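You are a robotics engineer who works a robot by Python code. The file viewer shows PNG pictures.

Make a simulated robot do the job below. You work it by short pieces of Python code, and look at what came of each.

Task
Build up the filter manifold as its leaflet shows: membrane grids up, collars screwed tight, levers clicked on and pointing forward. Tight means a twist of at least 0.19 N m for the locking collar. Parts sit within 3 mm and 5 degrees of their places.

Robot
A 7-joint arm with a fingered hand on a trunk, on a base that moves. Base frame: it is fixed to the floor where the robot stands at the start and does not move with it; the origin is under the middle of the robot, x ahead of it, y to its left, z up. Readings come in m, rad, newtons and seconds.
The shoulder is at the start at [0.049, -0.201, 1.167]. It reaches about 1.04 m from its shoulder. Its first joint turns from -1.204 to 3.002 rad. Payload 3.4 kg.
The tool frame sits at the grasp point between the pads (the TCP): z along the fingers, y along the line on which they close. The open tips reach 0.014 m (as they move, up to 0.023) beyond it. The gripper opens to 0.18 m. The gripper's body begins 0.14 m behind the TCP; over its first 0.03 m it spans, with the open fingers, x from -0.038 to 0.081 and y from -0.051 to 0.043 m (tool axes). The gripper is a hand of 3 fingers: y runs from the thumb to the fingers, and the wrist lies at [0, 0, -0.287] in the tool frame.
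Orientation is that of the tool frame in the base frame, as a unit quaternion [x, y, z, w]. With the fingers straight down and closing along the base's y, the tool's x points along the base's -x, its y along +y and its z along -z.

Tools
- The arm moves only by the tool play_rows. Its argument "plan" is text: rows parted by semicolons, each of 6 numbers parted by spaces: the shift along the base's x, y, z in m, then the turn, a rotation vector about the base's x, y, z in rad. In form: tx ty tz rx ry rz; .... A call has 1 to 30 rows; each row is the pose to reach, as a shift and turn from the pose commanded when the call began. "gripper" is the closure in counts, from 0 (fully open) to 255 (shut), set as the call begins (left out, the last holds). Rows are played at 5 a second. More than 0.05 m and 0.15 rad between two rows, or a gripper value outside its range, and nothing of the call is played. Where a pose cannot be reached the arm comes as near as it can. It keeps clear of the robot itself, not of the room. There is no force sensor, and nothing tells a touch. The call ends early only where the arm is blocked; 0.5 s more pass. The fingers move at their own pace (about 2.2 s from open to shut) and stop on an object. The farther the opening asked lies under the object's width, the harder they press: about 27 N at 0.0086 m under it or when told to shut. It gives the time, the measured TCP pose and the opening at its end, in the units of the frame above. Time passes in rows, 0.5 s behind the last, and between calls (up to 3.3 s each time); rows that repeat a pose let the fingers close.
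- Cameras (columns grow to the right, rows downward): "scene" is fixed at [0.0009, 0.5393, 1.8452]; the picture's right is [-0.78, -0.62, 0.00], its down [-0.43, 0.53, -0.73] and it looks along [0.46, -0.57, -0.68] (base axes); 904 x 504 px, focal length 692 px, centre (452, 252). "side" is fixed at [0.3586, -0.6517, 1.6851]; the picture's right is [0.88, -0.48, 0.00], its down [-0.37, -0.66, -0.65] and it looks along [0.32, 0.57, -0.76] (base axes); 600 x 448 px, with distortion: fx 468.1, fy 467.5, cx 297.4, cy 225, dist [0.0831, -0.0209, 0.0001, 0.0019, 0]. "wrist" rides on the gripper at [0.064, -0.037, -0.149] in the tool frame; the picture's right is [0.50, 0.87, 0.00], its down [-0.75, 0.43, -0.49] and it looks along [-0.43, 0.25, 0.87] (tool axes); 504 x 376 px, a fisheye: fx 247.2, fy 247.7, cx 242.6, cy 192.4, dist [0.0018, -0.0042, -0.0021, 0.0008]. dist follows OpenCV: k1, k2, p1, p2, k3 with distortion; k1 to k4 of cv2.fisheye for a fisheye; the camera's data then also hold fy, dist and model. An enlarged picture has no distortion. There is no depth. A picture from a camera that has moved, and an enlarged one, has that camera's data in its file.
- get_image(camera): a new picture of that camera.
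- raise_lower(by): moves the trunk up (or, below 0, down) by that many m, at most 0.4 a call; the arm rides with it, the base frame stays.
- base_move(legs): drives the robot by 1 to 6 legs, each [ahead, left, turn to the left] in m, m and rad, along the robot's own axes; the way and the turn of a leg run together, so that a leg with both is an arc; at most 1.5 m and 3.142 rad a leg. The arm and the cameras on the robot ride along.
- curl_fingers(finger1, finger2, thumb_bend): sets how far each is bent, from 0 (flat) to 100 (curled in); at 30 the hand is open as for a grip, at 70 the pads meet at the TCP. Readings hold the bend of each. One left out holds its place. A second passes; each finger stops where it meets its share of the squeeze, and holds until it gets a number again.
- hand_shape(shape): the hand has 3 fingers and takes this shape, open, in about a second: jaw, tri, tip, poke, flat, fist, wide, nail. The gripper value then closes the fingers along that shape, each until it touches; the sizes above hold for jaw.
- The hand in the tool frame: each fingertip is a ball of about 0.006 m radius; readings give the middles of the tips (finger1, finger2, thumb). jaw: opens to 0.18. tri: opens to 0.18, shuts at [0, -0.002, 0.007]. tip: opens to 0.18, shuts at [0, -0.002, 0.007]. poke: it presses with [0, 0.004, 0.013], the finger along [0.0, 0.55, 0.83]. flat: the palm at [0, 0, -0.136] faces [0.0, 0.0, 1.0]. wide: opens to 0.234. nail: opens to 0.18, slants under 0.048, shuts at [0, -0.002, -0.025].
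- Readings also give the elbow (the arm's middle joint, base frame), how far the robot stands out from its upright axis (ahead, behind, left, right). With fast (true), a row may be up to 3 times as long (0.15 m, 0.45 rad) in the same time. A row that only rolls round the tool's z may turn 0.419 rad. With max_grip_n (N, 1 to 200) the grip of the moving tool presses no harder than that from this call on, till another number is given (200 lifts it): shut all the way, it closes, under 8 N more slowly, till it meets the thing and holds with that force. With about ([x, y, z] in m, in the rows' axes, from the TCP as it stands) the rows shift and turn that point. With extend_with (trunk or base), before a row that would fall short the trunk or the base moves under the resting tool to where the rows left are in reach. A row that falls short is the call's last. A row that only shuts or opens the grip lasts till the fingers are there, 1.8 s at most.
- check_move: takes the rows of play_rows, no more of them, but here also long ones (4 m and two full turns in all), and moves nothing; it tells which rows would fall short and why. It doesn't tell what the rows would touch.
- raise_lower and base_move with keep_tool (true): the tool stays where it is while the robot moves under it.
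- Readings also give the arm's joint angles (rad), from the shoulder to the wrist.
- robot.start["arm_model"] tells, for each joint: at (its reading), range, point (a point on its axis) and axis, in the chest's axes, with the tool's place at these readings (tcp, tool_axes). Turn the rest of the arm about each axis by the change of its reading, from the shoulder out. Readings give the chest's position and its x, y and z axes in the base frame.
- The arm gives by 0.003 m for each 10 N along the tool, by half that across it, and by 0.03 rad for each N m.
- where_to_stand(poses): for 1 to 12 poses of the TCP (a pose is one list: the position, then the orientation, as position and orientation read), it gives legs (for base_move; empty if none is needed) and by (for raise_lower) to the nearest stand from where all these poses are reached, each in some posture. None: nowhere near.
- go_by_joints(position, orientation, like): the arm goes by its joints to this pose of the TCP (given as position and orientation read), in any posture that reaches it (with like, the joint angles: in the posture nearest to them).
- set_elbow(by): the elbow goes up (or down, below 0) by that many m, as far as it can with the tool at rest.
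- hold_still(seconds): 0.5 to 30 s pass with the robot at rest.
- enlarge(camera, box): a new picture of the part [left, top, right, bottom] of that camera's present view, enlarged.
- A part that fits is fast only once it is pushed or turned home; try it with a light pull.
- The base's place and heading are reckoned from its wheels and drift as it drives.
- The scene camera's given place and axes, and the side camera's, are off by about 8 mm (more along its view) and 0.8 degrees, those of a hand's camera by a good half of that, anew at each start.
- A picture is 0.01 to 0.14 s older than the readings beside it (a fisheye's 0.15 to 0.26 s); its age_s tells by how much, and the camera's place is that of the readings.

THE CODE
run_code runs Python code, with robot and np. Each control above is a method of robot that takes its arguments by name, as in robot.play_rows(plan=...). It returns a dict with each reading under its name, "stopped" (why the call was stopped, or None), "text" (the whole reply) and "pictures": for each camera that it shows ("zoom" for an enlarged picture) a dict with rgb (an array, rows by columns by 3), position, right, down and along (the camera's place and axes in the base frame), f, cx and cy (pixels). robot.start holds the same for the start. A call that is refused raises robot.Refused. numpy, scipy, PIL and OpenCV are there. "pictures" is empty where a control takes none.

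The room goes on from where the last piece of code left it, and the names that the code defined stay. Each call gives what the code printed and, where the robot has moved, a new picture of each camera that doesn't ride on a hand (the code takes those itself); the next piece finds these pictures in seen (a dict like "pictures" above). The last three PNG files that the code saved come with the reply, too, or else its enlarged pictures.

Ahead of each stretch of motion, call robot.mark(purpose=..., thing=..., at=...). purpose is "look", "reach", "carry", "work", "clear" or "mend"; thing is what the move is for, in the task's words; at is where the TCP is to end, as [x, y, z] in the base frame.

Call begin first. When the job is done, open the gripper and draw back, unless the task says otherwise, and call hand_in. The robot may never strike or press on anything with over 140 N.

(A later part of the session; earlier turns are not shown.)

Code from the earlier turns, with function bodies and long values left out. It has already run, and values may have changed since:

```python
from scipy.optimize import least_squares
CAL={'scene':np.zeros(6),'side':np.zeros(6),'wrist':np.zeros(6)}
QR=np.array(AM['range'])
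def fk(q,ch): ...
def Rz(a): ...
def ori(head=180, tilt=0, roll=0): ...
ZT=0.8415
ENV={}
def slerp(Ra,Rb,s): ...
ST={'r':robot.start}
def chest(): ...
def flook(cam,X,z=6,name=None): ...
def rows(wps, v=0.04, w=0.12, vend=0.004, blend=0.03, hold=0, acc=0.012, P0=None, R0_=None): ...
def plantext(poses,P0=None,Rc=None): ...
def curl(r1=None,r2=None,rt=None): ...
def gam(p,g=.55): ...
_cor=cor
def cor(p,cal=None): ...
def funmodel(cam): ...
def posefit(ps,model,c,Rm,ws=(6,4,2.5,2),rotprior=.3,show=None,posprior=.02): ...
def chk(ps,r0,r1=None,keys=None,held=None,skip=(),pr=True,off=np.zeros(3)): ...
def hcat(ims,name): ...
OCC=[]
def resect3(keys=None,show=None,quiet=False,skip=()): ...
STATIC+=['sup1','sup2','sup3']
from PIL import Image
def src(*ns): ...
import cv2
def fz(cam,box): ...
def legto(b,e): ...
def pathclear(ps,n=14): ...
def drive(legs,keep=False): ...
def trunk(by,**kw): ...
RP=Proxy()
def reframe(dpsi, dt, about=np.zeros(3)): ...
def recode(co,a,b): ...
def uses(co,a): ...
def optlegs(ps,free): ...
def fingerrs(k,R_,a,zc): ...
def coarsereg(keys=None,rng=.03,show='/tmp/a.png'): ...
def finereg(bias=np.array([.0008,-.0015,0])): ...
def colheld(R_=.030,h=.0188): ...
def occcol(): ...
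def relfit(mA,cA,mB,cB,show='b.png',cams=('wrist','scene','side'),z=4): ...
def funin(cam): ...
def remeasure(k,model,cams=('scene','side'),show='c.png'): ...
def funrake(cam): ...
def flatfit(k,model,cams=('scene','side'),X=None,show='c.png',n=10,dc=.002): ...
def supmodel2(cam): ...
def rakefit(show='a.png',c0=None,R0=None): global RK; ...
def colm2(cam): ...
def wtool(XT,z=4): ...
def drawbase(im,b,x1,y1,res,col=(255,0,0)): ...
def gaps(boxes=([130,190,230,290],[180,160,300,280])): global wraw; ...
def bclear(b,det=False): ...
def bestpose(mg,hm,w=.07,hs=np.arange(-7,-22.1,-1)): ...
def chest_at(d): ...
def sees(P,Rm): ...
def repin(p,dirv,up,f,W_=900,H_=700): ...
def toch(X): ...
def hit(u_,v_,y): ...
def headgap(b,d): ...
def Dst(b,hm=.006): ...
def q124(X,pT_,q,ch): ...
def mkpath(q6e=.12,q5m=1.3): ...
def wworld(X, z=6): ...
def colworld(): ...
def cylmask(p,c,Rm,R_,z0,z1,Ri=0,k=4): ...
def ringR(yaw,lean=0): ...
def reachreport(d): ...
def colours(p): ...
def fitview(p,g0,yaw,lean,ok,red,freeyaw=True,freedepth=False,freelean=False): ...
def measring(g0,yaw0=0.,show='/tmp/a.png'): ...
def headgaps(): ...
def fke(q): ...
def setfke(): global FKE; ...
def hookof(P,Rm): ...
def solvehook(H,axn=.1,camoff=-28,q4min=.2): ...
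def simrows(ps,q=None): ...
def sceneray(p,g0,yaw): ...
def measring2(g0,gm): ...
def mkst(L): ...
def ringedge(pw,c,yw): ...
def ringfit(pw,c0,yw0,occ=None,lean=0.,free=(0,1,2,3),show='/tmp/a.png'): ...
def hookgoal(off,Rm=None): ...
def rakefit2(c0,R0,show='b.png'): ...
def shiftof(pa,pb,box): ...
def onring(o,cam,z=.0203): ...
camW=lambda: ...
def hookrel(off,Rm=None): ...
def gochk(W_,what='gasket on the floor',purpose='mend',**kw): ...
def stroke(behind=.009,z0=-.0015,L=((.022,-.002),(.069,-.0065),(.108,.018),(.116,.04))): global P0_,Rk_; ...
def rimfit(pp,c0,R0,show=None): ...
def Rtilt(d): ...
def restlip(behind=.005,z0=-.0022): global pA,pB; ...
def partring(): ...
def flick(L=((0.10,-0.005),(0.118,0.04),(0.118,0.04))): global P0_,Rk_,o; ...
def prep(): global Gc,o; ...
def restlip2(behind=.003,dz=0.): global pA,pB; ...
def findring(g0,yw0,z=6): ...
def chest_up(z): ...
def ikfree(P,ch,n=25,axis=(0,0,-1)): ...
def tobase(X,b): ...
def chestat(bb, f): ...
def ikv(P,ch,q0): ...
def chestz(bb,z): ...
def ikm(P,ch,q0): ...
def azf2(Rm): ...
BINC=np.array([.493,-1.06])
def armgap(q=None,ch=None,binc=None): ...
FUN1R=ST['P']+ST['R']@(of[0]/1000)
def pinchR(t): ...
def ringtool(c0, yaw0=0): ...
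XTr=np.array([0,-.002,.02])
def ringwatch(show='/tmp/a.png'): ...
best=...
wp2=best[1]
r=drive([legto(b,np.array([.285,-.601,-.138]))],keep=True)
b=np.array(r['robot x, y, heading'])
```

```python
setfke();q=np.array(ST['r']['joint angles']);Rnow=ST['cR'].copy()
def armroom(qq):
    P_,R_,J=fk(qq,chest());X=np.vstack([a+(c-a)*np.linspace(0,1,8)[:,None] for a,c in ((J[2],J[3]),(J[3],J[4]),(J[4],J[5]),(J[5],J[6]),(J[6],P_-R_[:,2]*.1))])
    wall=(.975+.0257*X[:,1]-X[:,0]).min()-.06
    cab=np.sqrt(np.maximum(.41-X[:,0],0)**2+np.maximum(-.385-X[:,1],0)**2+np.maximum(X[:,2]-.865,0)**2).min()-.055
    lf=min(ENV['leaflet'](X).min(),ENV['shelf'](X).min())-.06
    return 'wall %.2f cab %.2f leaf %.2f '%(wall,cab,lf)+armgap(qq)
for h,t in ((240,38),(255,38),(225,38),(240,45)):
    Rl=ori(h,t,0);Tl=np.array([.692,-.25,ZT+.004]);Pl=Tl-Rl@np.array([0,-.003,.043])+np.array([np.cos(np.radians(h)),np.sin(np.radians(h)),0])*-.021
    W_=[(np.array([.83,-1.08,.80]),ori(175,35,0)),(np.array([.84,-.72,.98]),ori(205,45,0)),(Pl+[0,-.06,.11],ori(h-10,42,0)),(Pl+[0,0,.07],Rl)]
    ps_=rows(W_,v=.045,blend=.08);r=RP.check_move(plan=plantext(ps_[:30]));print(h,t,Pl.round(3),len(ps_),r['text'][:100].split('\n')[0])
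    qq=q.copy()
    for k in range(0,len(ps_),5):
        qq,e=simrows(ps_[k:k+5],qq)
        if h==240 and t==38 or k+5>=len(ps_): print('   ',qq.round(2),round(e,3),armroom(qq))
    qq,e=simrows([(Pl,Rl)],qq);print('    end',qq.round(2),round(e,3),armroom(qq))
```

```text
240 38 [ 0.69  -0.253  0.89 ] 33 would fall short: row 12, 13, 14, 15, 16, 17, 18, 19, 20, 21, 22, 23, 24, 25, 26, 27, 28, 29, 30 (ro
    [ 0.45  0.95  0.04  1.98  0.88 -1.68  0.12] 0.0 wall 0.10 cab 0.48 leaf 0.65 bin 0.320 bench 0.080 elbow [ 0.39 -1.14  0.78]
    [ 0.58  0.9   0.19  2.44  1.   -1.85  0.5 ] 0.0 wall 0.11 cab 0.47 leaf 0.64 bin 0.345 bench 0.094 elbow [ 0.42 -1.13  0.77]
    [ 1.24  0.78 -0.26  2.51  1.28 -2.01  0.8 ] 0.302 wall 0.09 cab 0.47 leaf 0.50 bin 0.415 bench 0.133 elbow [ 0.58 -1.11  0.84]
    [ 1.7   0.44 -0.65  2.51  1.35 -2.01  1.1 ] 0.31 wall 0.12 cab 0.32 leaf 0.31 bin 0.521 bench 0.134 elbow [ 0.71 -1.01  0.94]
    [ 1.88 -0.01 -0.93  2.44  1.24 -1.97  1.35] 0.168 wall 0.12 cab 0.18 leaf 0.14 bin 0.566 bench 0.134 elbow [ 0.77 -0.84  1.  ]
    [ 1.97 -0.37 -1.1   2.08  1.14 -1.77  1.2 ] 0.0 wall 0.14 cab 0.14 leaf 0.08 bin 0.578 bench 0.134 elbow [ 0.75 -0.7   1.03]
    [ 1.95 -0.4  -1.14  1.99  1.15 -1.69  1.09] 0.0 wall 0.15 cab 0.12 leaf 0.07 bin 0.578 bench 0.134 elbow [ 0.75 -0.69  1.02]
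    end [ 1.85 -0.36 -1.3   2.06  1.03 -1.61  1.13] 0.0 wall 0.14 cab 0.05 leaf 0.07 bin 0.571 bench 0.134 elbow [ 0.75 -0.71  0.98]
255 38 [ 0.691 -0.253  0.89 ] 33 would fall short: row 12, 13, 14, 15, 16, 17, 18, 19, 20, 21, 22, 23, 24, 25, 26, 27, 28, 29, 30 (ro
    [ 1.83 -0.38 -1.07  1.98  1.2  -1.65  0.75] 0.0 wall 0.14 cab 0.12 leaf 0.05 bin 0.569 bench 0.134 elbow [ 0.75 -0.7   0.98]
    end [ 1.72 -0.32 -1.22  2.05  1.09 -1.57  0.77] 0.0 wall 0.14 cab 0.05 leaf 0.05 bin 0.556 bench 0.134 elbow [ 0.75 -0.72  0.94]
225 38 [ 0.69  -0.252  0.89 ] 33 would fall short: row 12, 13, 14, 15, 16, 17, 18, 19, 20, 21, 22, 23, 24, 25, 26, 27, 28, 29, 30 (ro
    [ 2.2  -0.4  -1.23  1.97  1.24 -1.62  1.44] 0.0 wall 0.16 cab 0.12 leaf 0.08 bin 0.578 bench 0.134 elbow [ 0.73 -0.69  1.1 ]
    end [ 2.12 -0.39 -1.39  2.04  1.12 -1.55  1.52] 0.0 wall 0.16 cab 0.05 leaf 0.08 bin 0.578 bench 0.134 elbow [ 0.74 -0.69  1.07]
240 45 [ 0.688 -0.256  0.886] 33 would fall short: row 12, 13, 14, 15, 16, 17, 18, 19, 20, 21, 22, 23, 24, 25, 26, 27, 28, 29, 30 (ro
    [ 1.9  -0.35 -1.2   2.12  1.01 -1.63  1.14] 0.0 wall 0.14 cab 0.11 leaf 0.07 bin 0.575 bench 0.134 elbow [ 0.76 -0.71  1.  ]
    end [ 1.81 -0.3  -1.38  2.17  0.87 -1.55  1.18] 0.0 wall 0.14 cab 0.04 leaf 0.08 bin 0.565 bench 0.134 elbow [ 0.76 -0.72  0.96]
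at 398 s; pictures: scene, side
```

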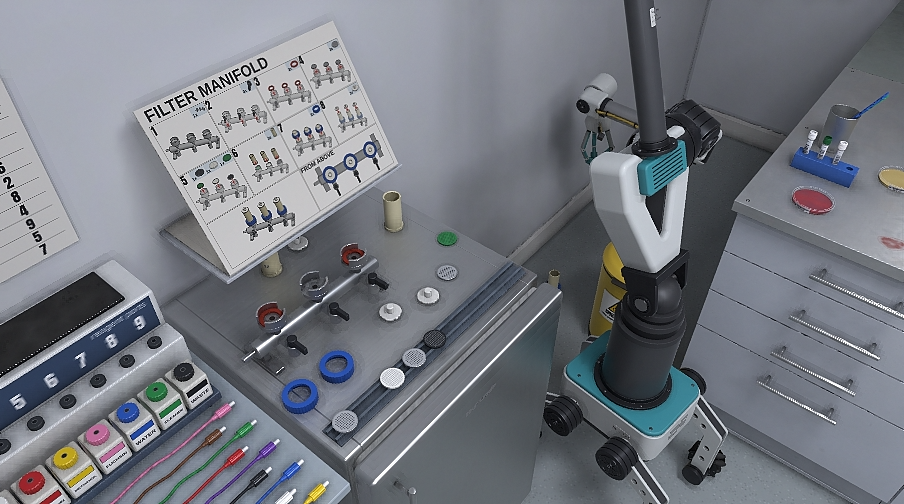

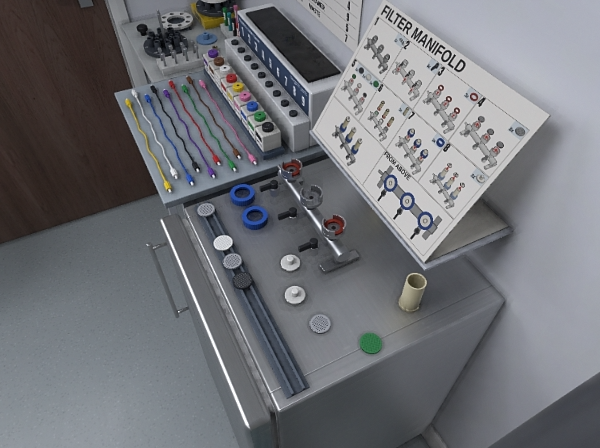

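```python
h,t=250,42
Rl=ori(h,t,0);Tl=np.array([.692,-.25,ZT+.004]);hv=np.array([np.cos(np.radians(h)),np.sin(np.radians(h)),0]);Pl=Tl-Rl@np.array([0,-.003,.043])-hv*.021
Ph=Pl+[0,-.015,.075]
qT,e=simrows([(Ph,Rl)],np.array([1.8,-.3,-1.2,2.05,1.05,-1.6,.9]));print(qT.round(2),e,armroom(qT))
def room(qq):
    P_,R_,J=fk(qq,chest());tip=P_+R_[:,2]*.045
    X=np.vstack([a+(c-a)*np.linspace(0,1,6)[:,None] for a,c in ((J[2],J[3]),(J[3],J[4]),(J[4],J[5]),(J[5],J[6]),(J[6],P_-R_[:,2]*.06))]+[tip[None]]);rad=np.r_[np.full(24,.06),np.full(6,.075),.02]
    wall=(.975+.0257*X[:,1]-X[:,0]-rad).min()
    cab=(np.sqrt(np.maximum(.41-X[:,0],0)**2+np.maximum(-.385-X[:,1],0)**2+np.maximum(X[:,2]-.86,0)**2)-rad).min()
    lf=(np.minimum(np.minimum(ENV['leaflet'](X),ENV['shelf'](X)),ENV['fun2'](X))-rad).min()
    bench=(np.sqrt(np.maximum(X[:,0]-.25,0)**2+np.maximum(X[:,1]+.84,0)**2+np.maximum(X[:,2]-.86,0)**2)-rad).min()
    return np.array([wall,cab,lf,bench])
def bez(x,s): return q*(1-s)**3+3*x[:7]*s*(1-s)**2+3*x[7:]*s*s*(1-s)+qT*s**3
ss=np.linspace(0,1,16)[1:-1];x0=np.r_[q+(qT-q)/3,q+(qT-q)*2/3]
def f(x):
    Q=[bez(x,s) for s in ss];return np.r_[np.concatenate([np.maximum(0,np.array([.09,.075,.06,.1])-room(a))*20 for a in Q]),np.concatenate([np.maximum(0,.2-np.minimum(a-QR[:,0],QR[:,1]-a))*1 for a in Q]),.15*(x-x0)]
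s_=least_squares(f,x0,max_nfev=30);Q=[bez(s_.x,s) for s in np.linspace(0,1,9)[1:]]
W_=[fke(a) for a in Q]
for a,w in zip(Q,W_): print(a.round(2),w[0].round(3),w[1][:,2].round(2),room(a).round(3))
ps_=rows(W_,v=.048,w=.14,blend=.05);print(len(ps_),RP.check_move(plan=plantext(ps_[:30]))['text'][:200])
```

```text
[ 1.83 -0.32 -1.1   2.1   1.13 -1.63  0.9 ] 6.1179279471865e-05 wall 0.14 cab 0.12 leaf 0.06 bin 0.568 bench 0.134 elbow [ 0.76 -0.72  0.98]
[ 0.69  1.14 -0.62  1.8   1.06 -1.74 -0.02] [ 0.702 -1.194  0.502] [-0.27 -0.14 -0.95] [0.104 0.488 0.655 0.096]
[ 0.78  1.15 -0.75  2.06  1.28 -1.81  0.11] [ 0.675 -1.058  0.523] [-0.35 -0.01 -0.94] [0.113 0.489 0.654 0.104]
[ 0.94  0.99 -0.78  2.24  1.43 -1.8   0.24] [ 0.719 -0.894  0.579] [-0.24  0.18 -0.95] [0.1   0.441 0.525 0.117]
[ 1.13  0.72 -0.74  2.34  1.51 -1.73  0.37] [ 0.777 -0.72   0.696] [-0.06  0.43 -0.9 ] [0.088 0.281 0.348 0.139]
[ 1.34  0.4  -0.7   2.38  1.51 -1.65  0.5 ] [ 0.784 -0.56   0.854] [ 0.05  0.66 -0.75] [0.102 0.122 0.179 0.17 ]
[ 1.54  0.08 -0.71  2.35  1.45 -1.58  0.63] [ 0.73  -0.433  0.99 ] [ 0.04  0.8  -0.6 ] [0.146 0.087 0.067 0.197]
[ 1.71 -0.17 -0.82  2.25  1.33 -1.57  0.76] [ 0.67  -0.333  1.038] [ 0.03  0.8  -0.6 ] [0.13  0.135 0.064 0.214]
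[ 1.83 -0.32 -1.1   2.1   1.13 -1.63  0.9 ] [ 0.69  -0.27   0.963] [ 0.23  0.63 -0.74] [0.138 0.053 0.031 0.222]
32 every row is in reach
fingertips at the last pose, as now bent (base frame): [[0.676, -0.273, 0.972], [0.69, -0.277, 0.971], [0.68, -0.284, 0.962]]
at 398 s; pictures: scene, side
```

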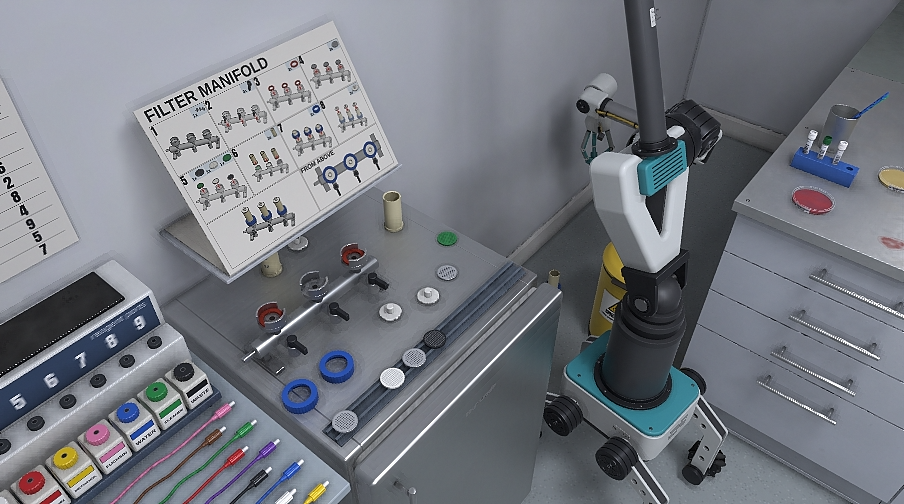

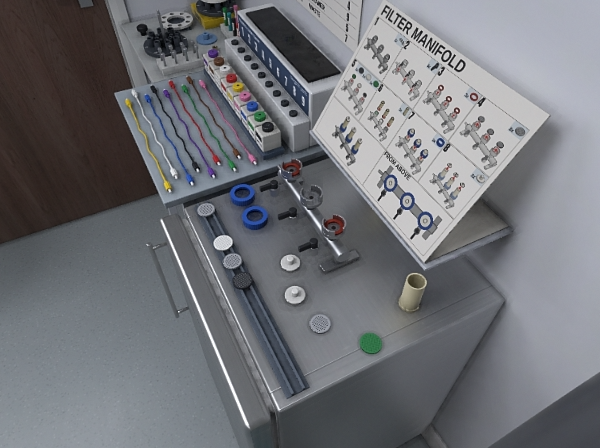

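```python
W2=W_[:6]+[(np.array([.675,-.325,1.02]),slerp(W_[6][1],Rl,.4))]
ok=gochk(W2,what='gasket',purpose='carry',v=.048,w=.14,blend=.05)
q=np.array(ST['r']['joint angles']);print(armroom(q),ST['r']['trunk travel left (down, up)'])
_=ringwatch('/tmp/b.png')
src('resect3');print(STATIC,OCC if not isinstance(OCC,dict) else OCC.keys())
w=RP.get_image(camera='wrist')['pictures']['wrist'];Image.fromarray(gam(w,.7)).resize((1008,752),Image.BICUBIC).save('/tmp/a.png')
```

```text
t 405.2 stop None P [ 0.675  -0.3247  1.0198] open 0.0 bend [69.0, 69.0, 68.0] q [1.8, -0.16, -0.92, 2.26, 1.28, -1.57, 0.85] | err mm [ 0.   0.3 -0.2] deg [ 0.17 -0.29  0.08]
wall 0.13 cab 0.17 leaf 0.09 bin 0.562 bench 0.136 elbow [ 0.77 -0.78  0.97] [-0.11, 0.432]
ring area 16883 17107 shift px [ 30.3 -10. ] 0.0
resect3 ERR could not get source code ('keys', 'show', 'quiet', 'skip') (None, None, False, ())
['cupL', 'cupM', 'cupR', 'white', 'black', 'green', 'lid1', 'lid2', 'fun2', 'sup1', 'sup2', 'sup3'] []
at 405 s; pictures: scene, side, b.png, a.png
```

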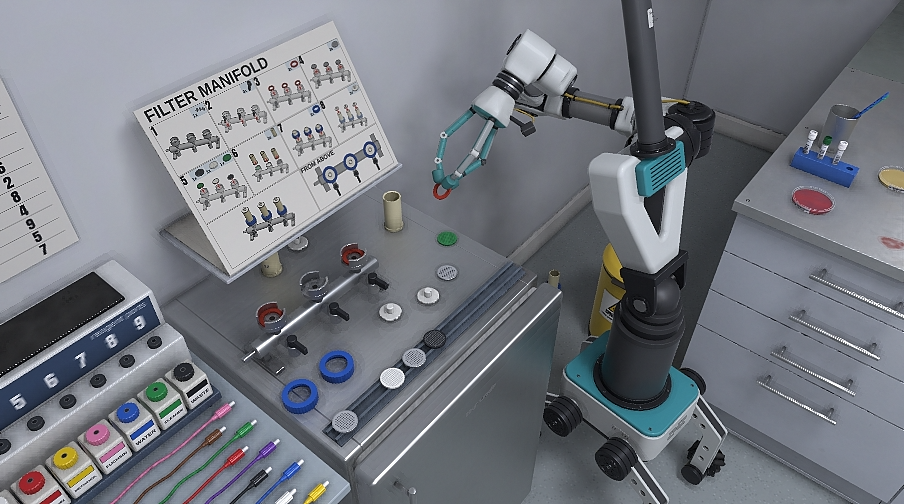

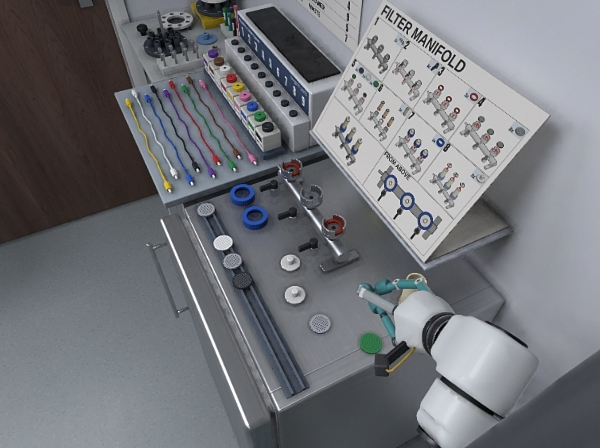

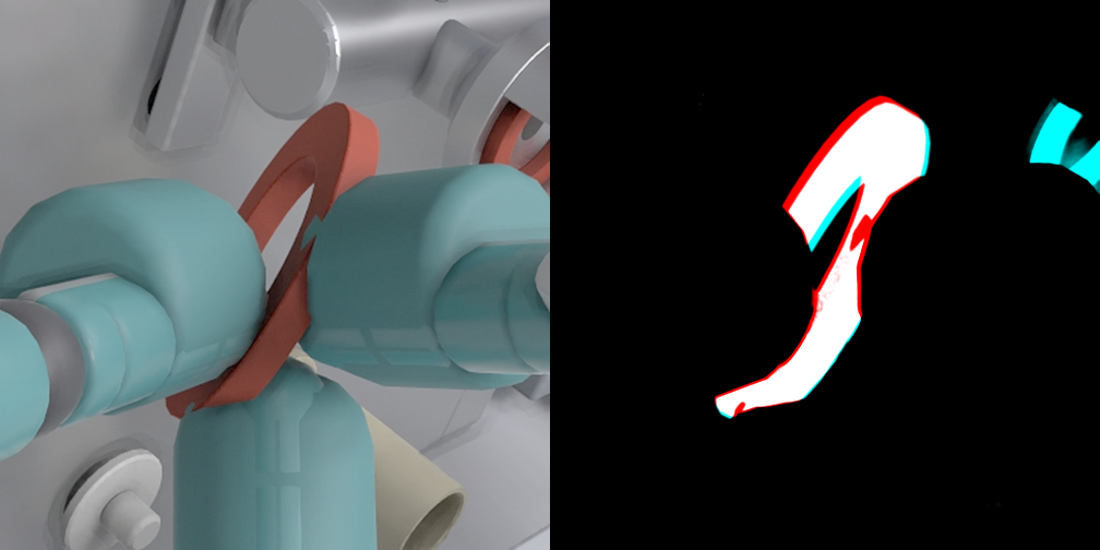

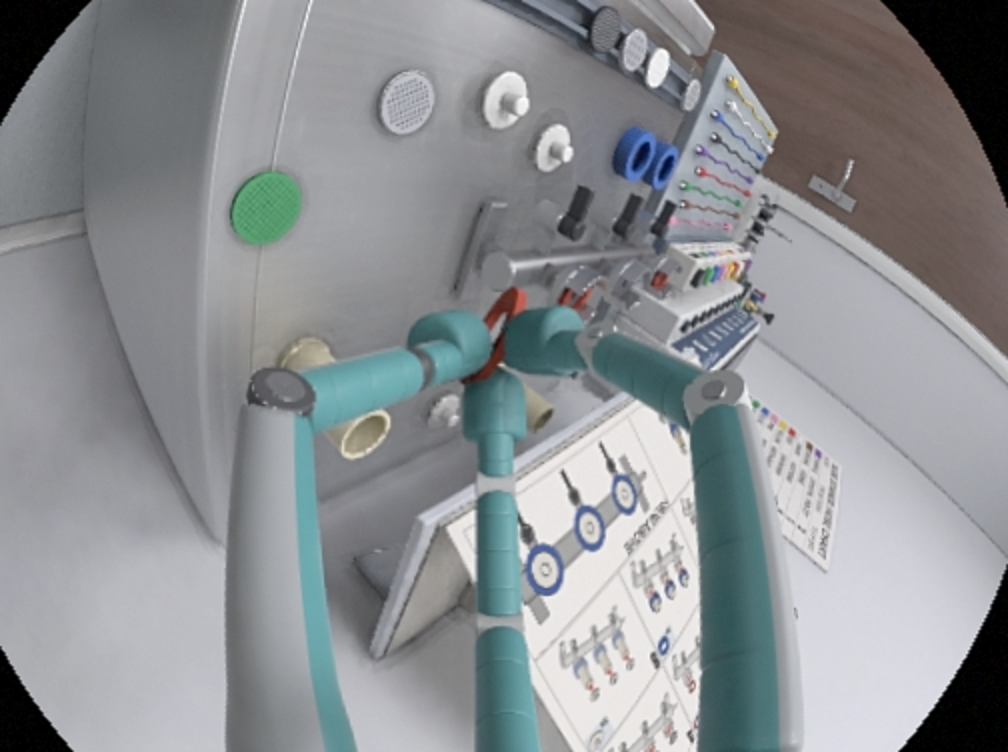

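```python
SITE=(RP.psi,RP.t.copy());print(SITE)
toraw=lambda X,fr=None: Rz(-(fr or (RP.psi,RP.t))[0])@(np.array(X)-(fr or (RP.psi,RP.t))[1])
FUN1raw=toraw(FUN1R);BINraw=toraw([*BINC,0])
coarsereg();finereg()
print(ST['r']['robot x, y, heading'],bclear(np.array(ST['r']['robot x, y, heading']),True))
FUN1R=Rz(RP.psi)@FUN1raw+RP.t;BINC=(Rz(RP.psi)@BINraw+RP.t)[:2];print(FUN1R,BINC)
pf=fz('scene',[535,255,575,295]);Image.fromarray(gam(pf,.7)).save('/tmp/b.png')
```

```text
(np.float64(-0.40057206521011546), array([0.0079, 0.0066, 0.    ]))
coarse [ 0.0007 -0.0086 -0.3742] 4312 [4278, 4178, 4105, 4044, 3999]
frame psi -0.775 t [0.0108 0.0024 0.    ]
true-read mm [-2.3 -3.6  0.8] deg [ 0.15  0.1  -0.12]
frame psi -0.894 t [0.0092 0.0001 0.    ]
resect 0.91 ['green 47/48', 'fun2 44/48', 'sup3 48/48', 'lid2 41/48', 'lid1 38/48', 'black 46/48', 'sup2 45/48', 'cupM 58/68'] true-cmd mm [0.1 0.4 0.6] deg [ 0.31 -0.18  0.08] true-read [0.  0.1 0.8]
[0.2871, -0.6085, -0.1546] {'cab': 0.042, 'bench': 0.061, 'plinth': 0.091, 'hand': 0.076, 'binw': 0.072, 'bin': 0.143, 'pedal': 0.018, 'wall': 0.397}
[ 0.7866 -1.1165  0.084 ] [ 0.4851 -1.0706]
at 405 s; pictures: a.png, r.png, b.png
```

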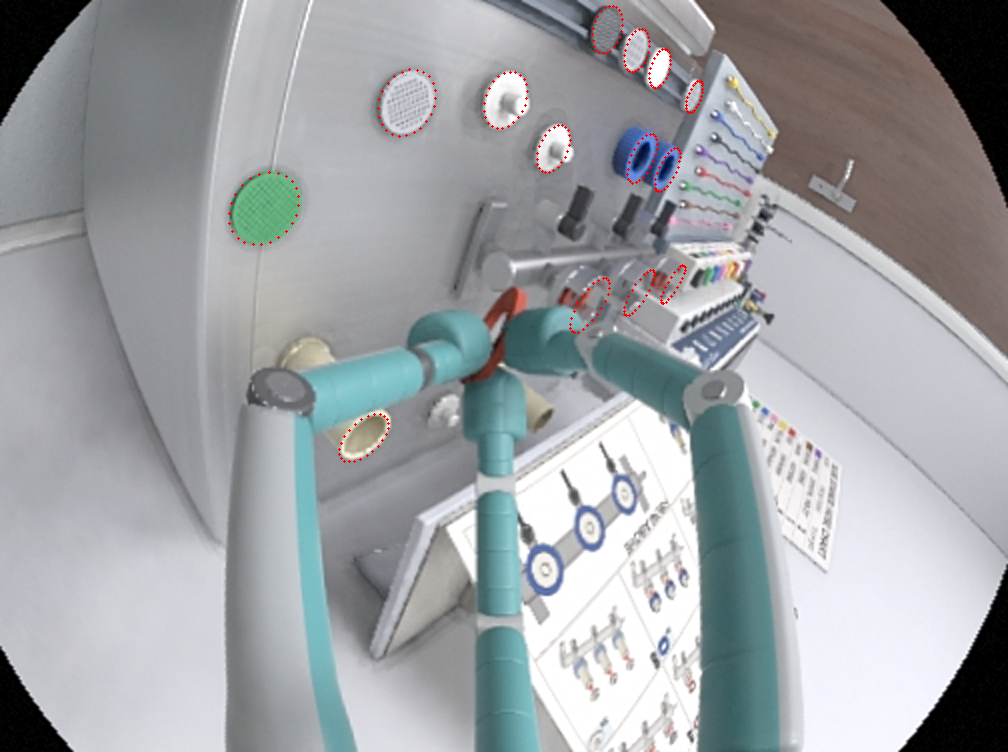

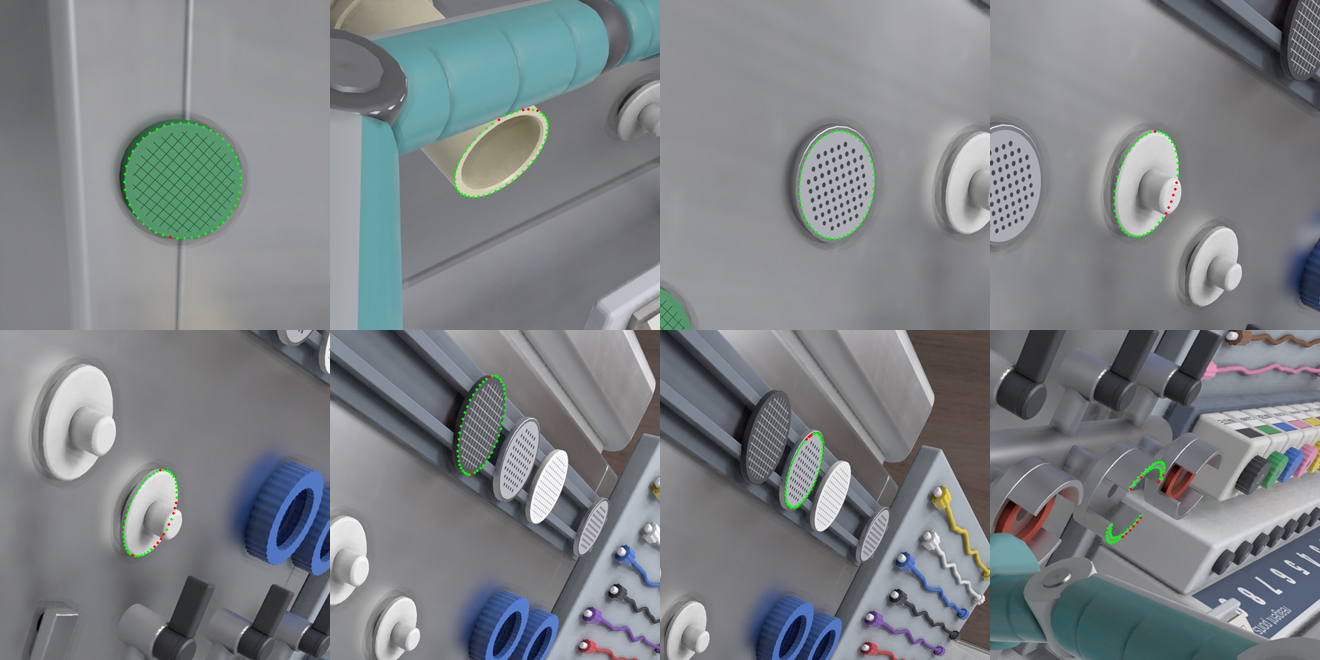

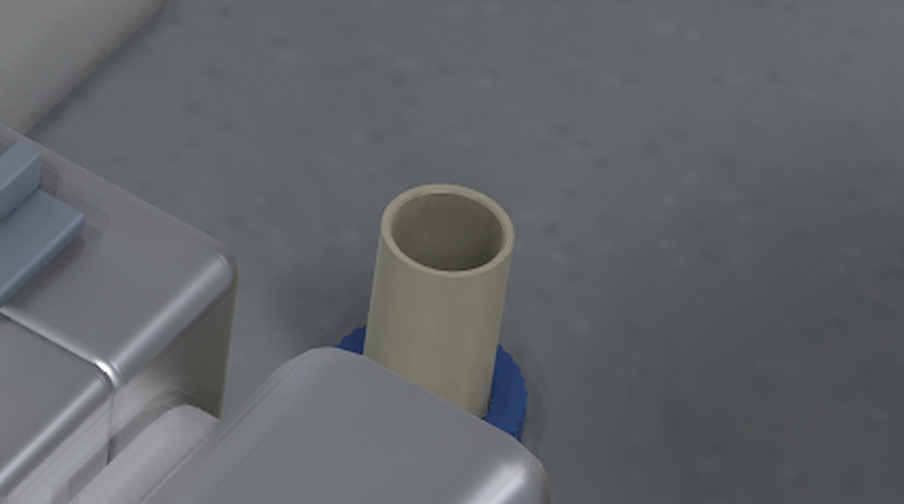

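```python
pt=_cor(wtool(XTr,6),CAL);red,blue,teal=colours(pt);occ=cv2.dilate(teal.astype(np.uint8),np.ones((5,5),np.uint8))>0
ri=ringfit(pt,np.array([.0006,-.003,.022]),91,occ,lean=3,free=(0,1,3,4));print(ri)
rc=ri[0];rn=ringR(ri[1],ri[2])[:,2];print(rc,rn)
setfke();q=np.array(ST['r']['joint angles'])
def laypose(h,t,c=(.695,-.25),gap=.001):
    Rl=ori(h,t,0);n=Rl@rn;dn=np.array([0,0,-1.])+n*n[2];dn/=np.linalg.norm(dn);low=Rl@rc+dn*.02115-n*np.sign(n[2])*.0021
    hv=np.array([np.cos(np.radians(h)),np.sin(np.radians(h)),0]);return np.array([*c,ZT+gap])-hv*.022-low,Rl,np.degrees(np.arccos(abs(n[2])))
for h,t in ((250,28),(265,28),(280,28),(265,32)):
    Pl,Rl,al=laypose(h,t);ps_=rows([(Pl+[0,-.01,.05],Rl),(Pl,Rl)],v=.025);qq,e=simrows(ps_)
    print(h,t,Pl.round(3),'alpha %.0f'%al,qq.round(2),round(e,3),room(qq).round(3),RP.check_move(plan=plantext(ps_))['text'][:70].split('\n')[0],chk(ps_[-3:],.01,.04,pr=False))
```

```text
(array([ 0.0004, -0.0028,  0.0219]), np.float64(91.20726780623755), np.float64(-0.34690675912606705), 46, 0.113080433927978)
[ 0.0004 -0.0028  0.0219] [-0.0211  0.9998  0.0061]
250 28 [ 0.697 -0.244  0.891] alpha 62 [ 1.97 -0.4  -1.26  1.84  1.32 -1.53  0.85] 0.0 [ 0.153 -0.02   0.029  0.224] every row is in reach (22.8, 'table', 'f2c')
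265 28 [ 0.696 -0.244  0.891] alpha 62 [ 1.87 -0.4  -1.19  1.8   1.36 -1.55  0.52] 0.0 [ 0.152 -0.02   0.021  0.219] every row is in reach (22.8, 'table', 'f2c')
280 28 [ 0.694 -0.244  0.891] alpha 62 [ 1.85 -0.4  -1.15  1.72  1.47 -1.54  0.19] 0.0 [ 0.152 -0.02   0.007  0.218] every row is in reach (22.8, 'table', 'f2c')
265 32 [ 0.695 -0.247  0.89 ] alpha 58 [ 1.81 -0.36 -1.2   1.87  1.3  -1.52  0.53] 0.0 [ 0.148 -0.02   0.021  0.216] every row is in reach (19.4, 'table', 'f2c')
at 405 s; pictures: scene, side, a.png
```

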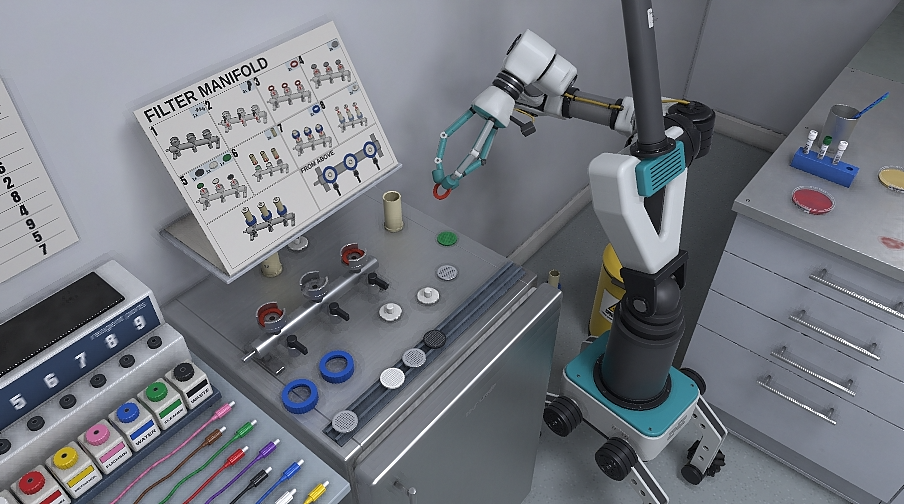

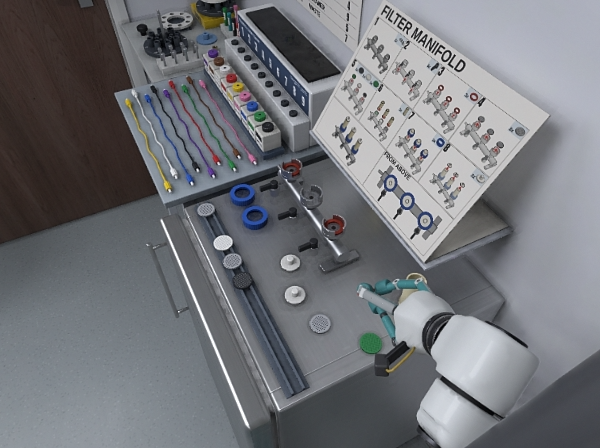

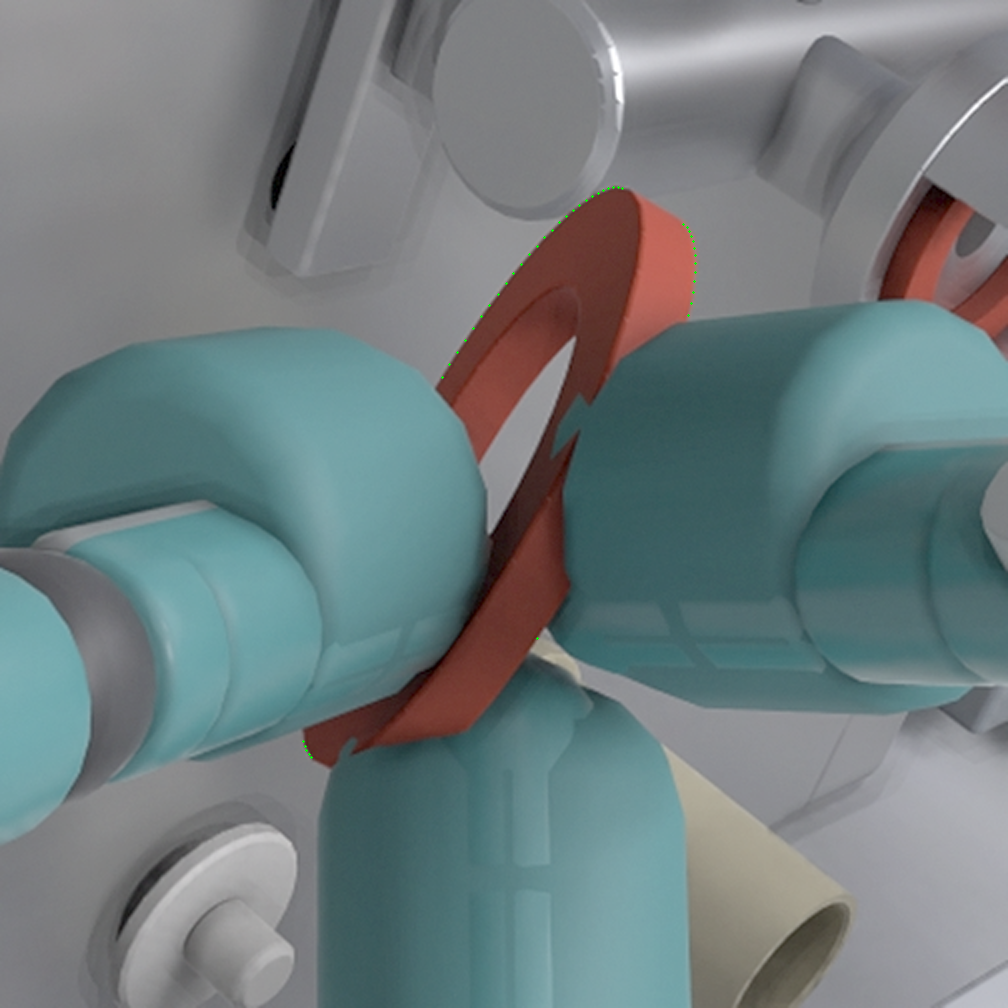

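```python
Pl,Rl,al=laypose(250,28,gap=.004)
ok=gochk([(Pl+[0,-.01,.05],Rl),(Pl,Rl)],what='gasket',purpose='carry',v=.025,acc=.01,vend=.003)
resect3(show='r.png');print(armroom(np.array(ST['r']['joint angles'])))
def lowgap():
    Rl=ST['tR'];n=Rl@rn;dn=np.array([0,0,-1.])+n*n[2];dn/=np.linalg.norm(dn);return (ST['tP']+Rl@rc+dn*.02115-n*np.sign(n[2])*.0021)[2]-ZT
print('gap mm',lowgap()*1000)
hcat([gam(flook('scene',ST['P']-[0,0,.015],12),.8),gam(wtool(XTr,4),.7)],'/tmp/a.png')
```

```text
t 407.9 stop None P [ 0.6976 -0.2431  0.8936] open 0.0 bend [69.0, 69.0, 68.0] q [2.13, -0.35, -1.32, 1.85, 1.42, -1.38, 0.88] | err mm [ 0.3  1.1 -0.6] deg [ 0.11 -0.23 -0.04]
resect 0.83 ['sup3 48/48', 'green 44/48', 'lid2 40/48', 'lid1 36/48', 'sup2 34/48', 'fun2 27/31', 'cupM 47/68', 'white 47/48'] true-cmd mm [-0.4  2.1 -1.6] deg [ 0.25 -0.18  0.1 ] true-read [-0.6  1.  -1. ]
wall 0.15 cab 0.06 leaf 0.05 bin 0.580 bench 0.131 elbow [ 0.74 -0.71  1.07]
gap mm 2.50822812285989
at 408 s; pictures: scene, side, r.png, a.png
```

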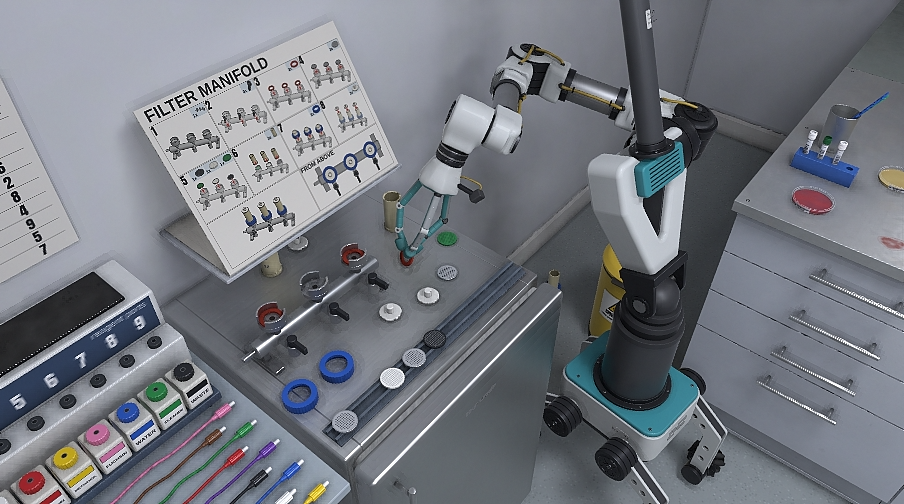

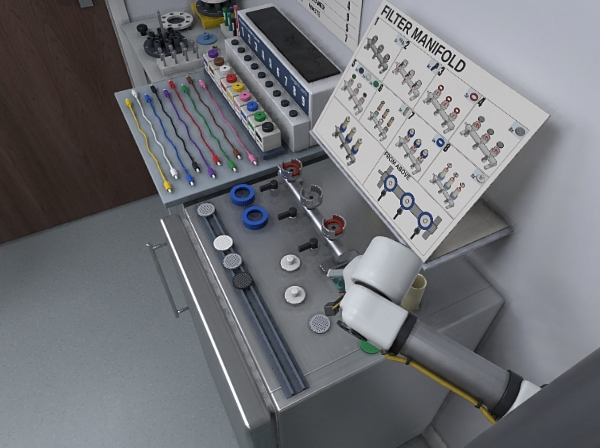

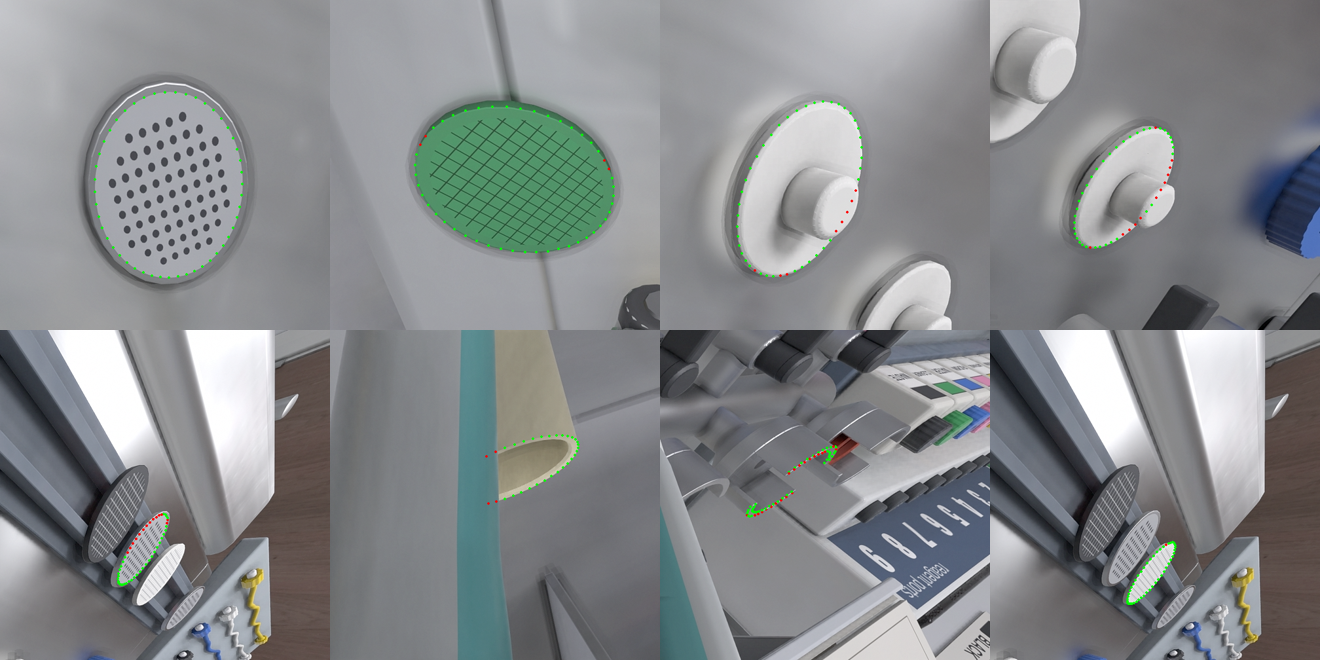

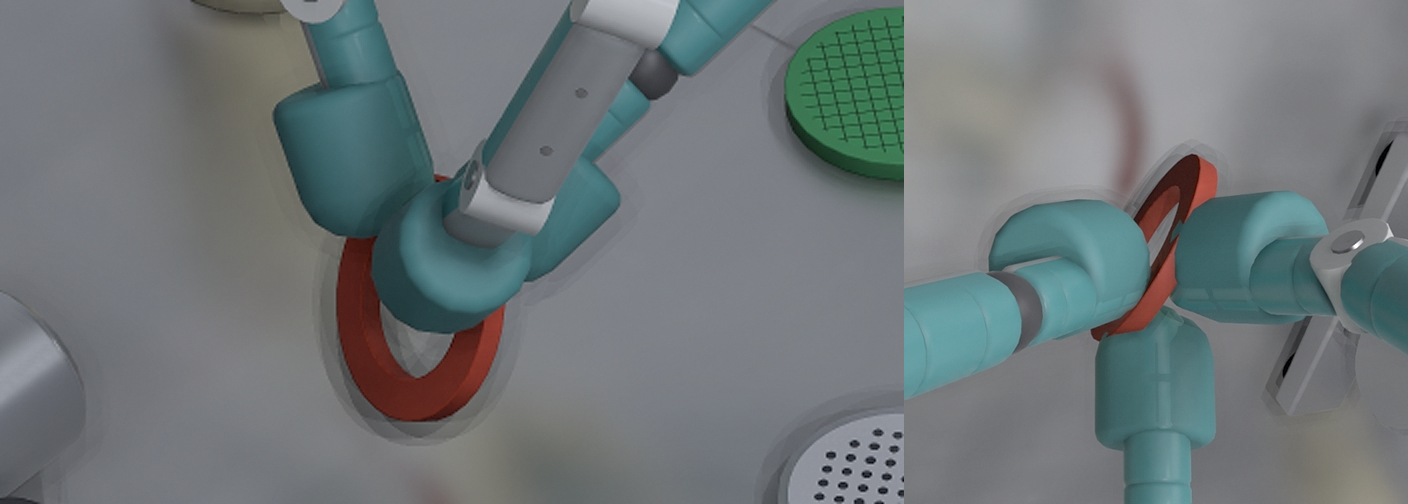

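```python
ok=gochk([(ST['cP']+[0,0,-.0023],ST['cR'])],what='gasket',purpose='carry',v=.003,acc=.003,vend=.002)
RP.mark(purpose='clear',thing='gasket',at=[float(x) for x in ST['cP']])
curl(.022,.022,.042)
hcat([gam(flook('scene',ST['P']-[0,0,.03],8),.8),gam(wtool(XTr+[0,-.01,.01],3),.7)],'/tmp/a.png')
```

```text
t 408.7 stop None P [ 0.6976 -0.2434  0.8922] open 0.0 bend [69.0, 69.0, 68.0] q [2.13, -0.35, -1.32, 1.85, 1.42, -1.38, 0.88] | err mm [0.3 0.8 0.3] deg [ 0.11 -0.23 -0.04]
t 409.7 stop None P [ 0.6975 -0.2435  0.8921] open 0.042 bend [63.0, 63.0, 54.0] q [2.13, -0.35, -1.32, 1.85, 1.42, -1.38, 0.88] | err mm [0.2 0.7 0.2] deg [ 0.11 -0.23 -0.04]
{'finger1': 63.1, 'finger2': 63.1, 'thumb_bend': 54.2} (array([0.0226, 0.0223, 0.0416]), array([0.0065, 0.0071, 0.007 ]))
at 410 s; pictures: scene, side, a.png
```

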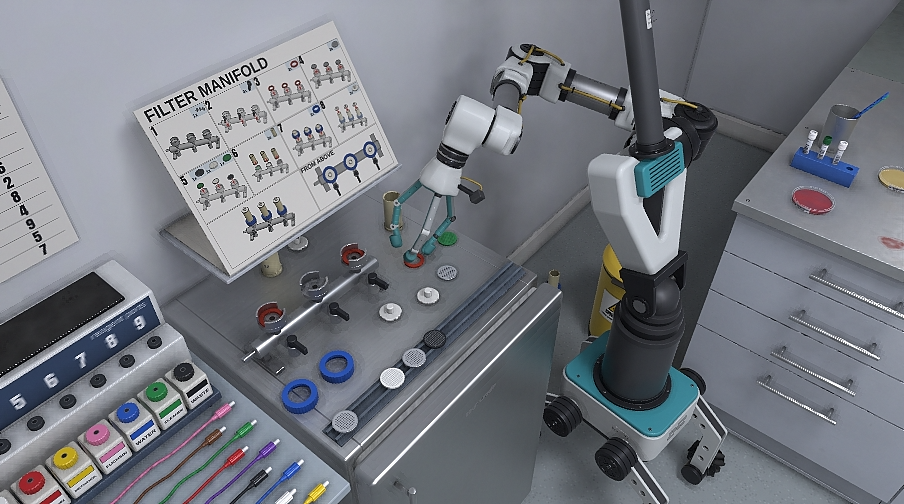

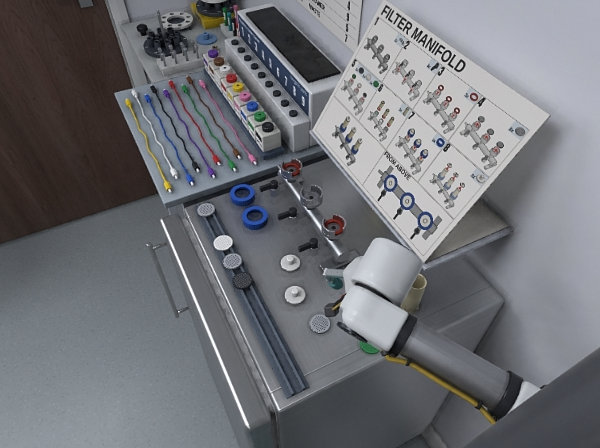

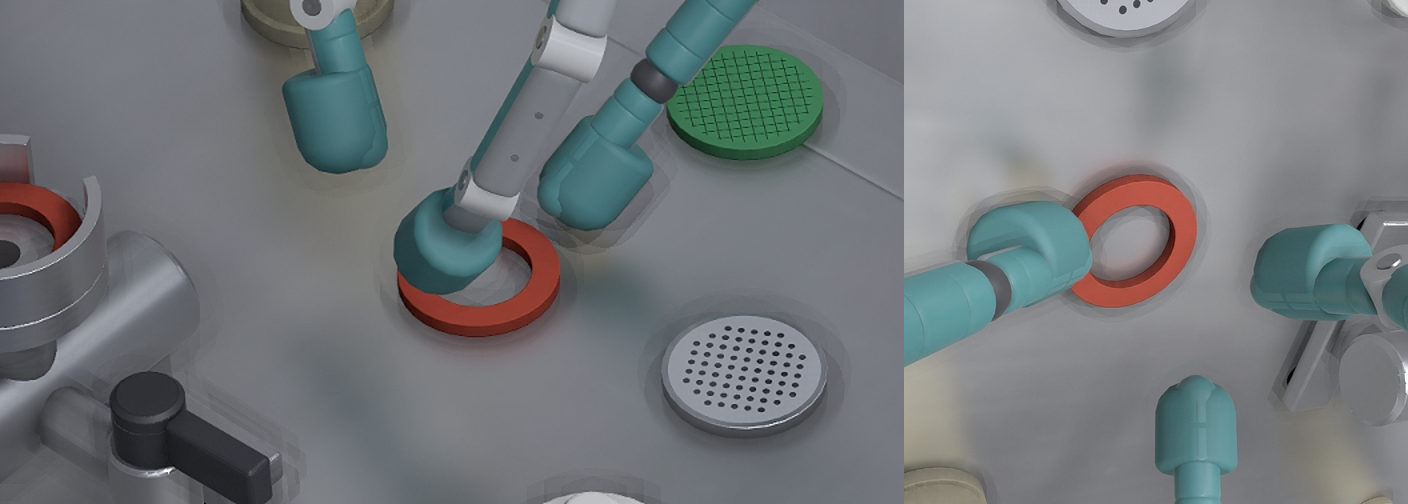

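```python
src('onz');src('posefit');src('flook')
pf=flook('scene',np.array([.785,-1.117,.07]),30)
o=posefit([pf],funmodel,np.array([.783,-1.118,.0825]),np.eye(3),ws=(12,7,4,2),rotprior=10,posprior=.0005,show='b.png');print(o)
cam=cor(pf)['position'];Fm=cam+(o[0]-cam)*(.0825-cam[2])/(o[0][2]-cam[2]);print(Fm,FUN1R)
```

```text
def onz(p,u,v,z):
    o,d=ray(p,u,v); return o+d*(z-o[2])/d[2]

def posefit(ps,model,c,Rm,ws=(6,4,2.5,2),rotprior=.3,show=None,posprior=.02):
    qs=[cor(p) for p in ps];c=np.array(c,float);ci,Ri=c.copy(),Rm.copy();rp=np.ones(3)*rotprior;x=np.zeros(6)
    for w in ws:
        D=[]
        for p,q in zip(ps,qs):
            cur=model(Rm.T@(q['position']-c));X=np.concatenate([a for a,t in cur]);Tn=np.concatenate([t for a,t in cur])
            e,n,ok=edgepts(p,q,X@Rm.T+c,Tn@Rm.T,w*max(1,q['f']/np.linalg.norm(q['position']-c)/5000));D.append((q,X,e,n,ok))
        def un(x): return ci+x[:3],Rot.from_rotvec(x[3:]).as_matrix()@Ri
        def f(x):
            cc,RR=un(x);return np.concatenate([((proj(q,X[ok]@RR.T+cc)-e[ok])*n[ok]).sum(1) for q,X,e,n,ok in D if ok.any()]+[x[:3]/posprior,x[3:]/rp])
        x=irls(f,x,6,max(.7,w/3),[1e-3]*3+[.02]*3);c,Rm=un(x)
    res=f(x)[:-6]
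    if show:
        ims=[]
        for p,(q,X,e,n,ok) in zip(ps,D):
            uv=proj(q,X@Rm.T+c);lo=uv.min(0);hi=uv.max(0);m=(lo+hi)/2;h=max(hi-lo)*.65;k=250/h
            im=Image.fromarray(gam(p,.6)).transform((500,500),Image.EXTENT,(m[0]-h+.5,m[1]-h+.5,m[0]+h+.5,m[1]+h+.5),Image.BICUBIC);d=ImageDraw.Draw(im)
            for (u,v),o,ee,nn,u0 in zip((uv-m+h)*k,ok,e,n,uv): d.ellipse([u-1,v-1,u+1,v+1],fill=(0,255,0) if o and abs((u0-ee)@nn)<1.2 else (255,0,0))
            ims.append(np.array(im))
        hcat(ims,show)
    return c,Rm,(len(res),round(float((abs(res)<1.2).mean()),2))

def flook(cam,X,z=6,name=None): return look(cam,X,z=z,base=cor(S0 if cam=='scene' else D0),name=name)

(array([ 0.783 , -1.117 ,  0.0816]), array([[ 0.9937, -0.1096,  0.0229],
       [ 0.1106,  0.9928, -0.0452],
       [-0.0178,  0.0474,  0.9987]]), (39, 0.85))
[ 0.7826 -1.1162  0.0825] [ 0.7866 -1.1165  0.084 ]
at 410 s; pictures: b.png
```

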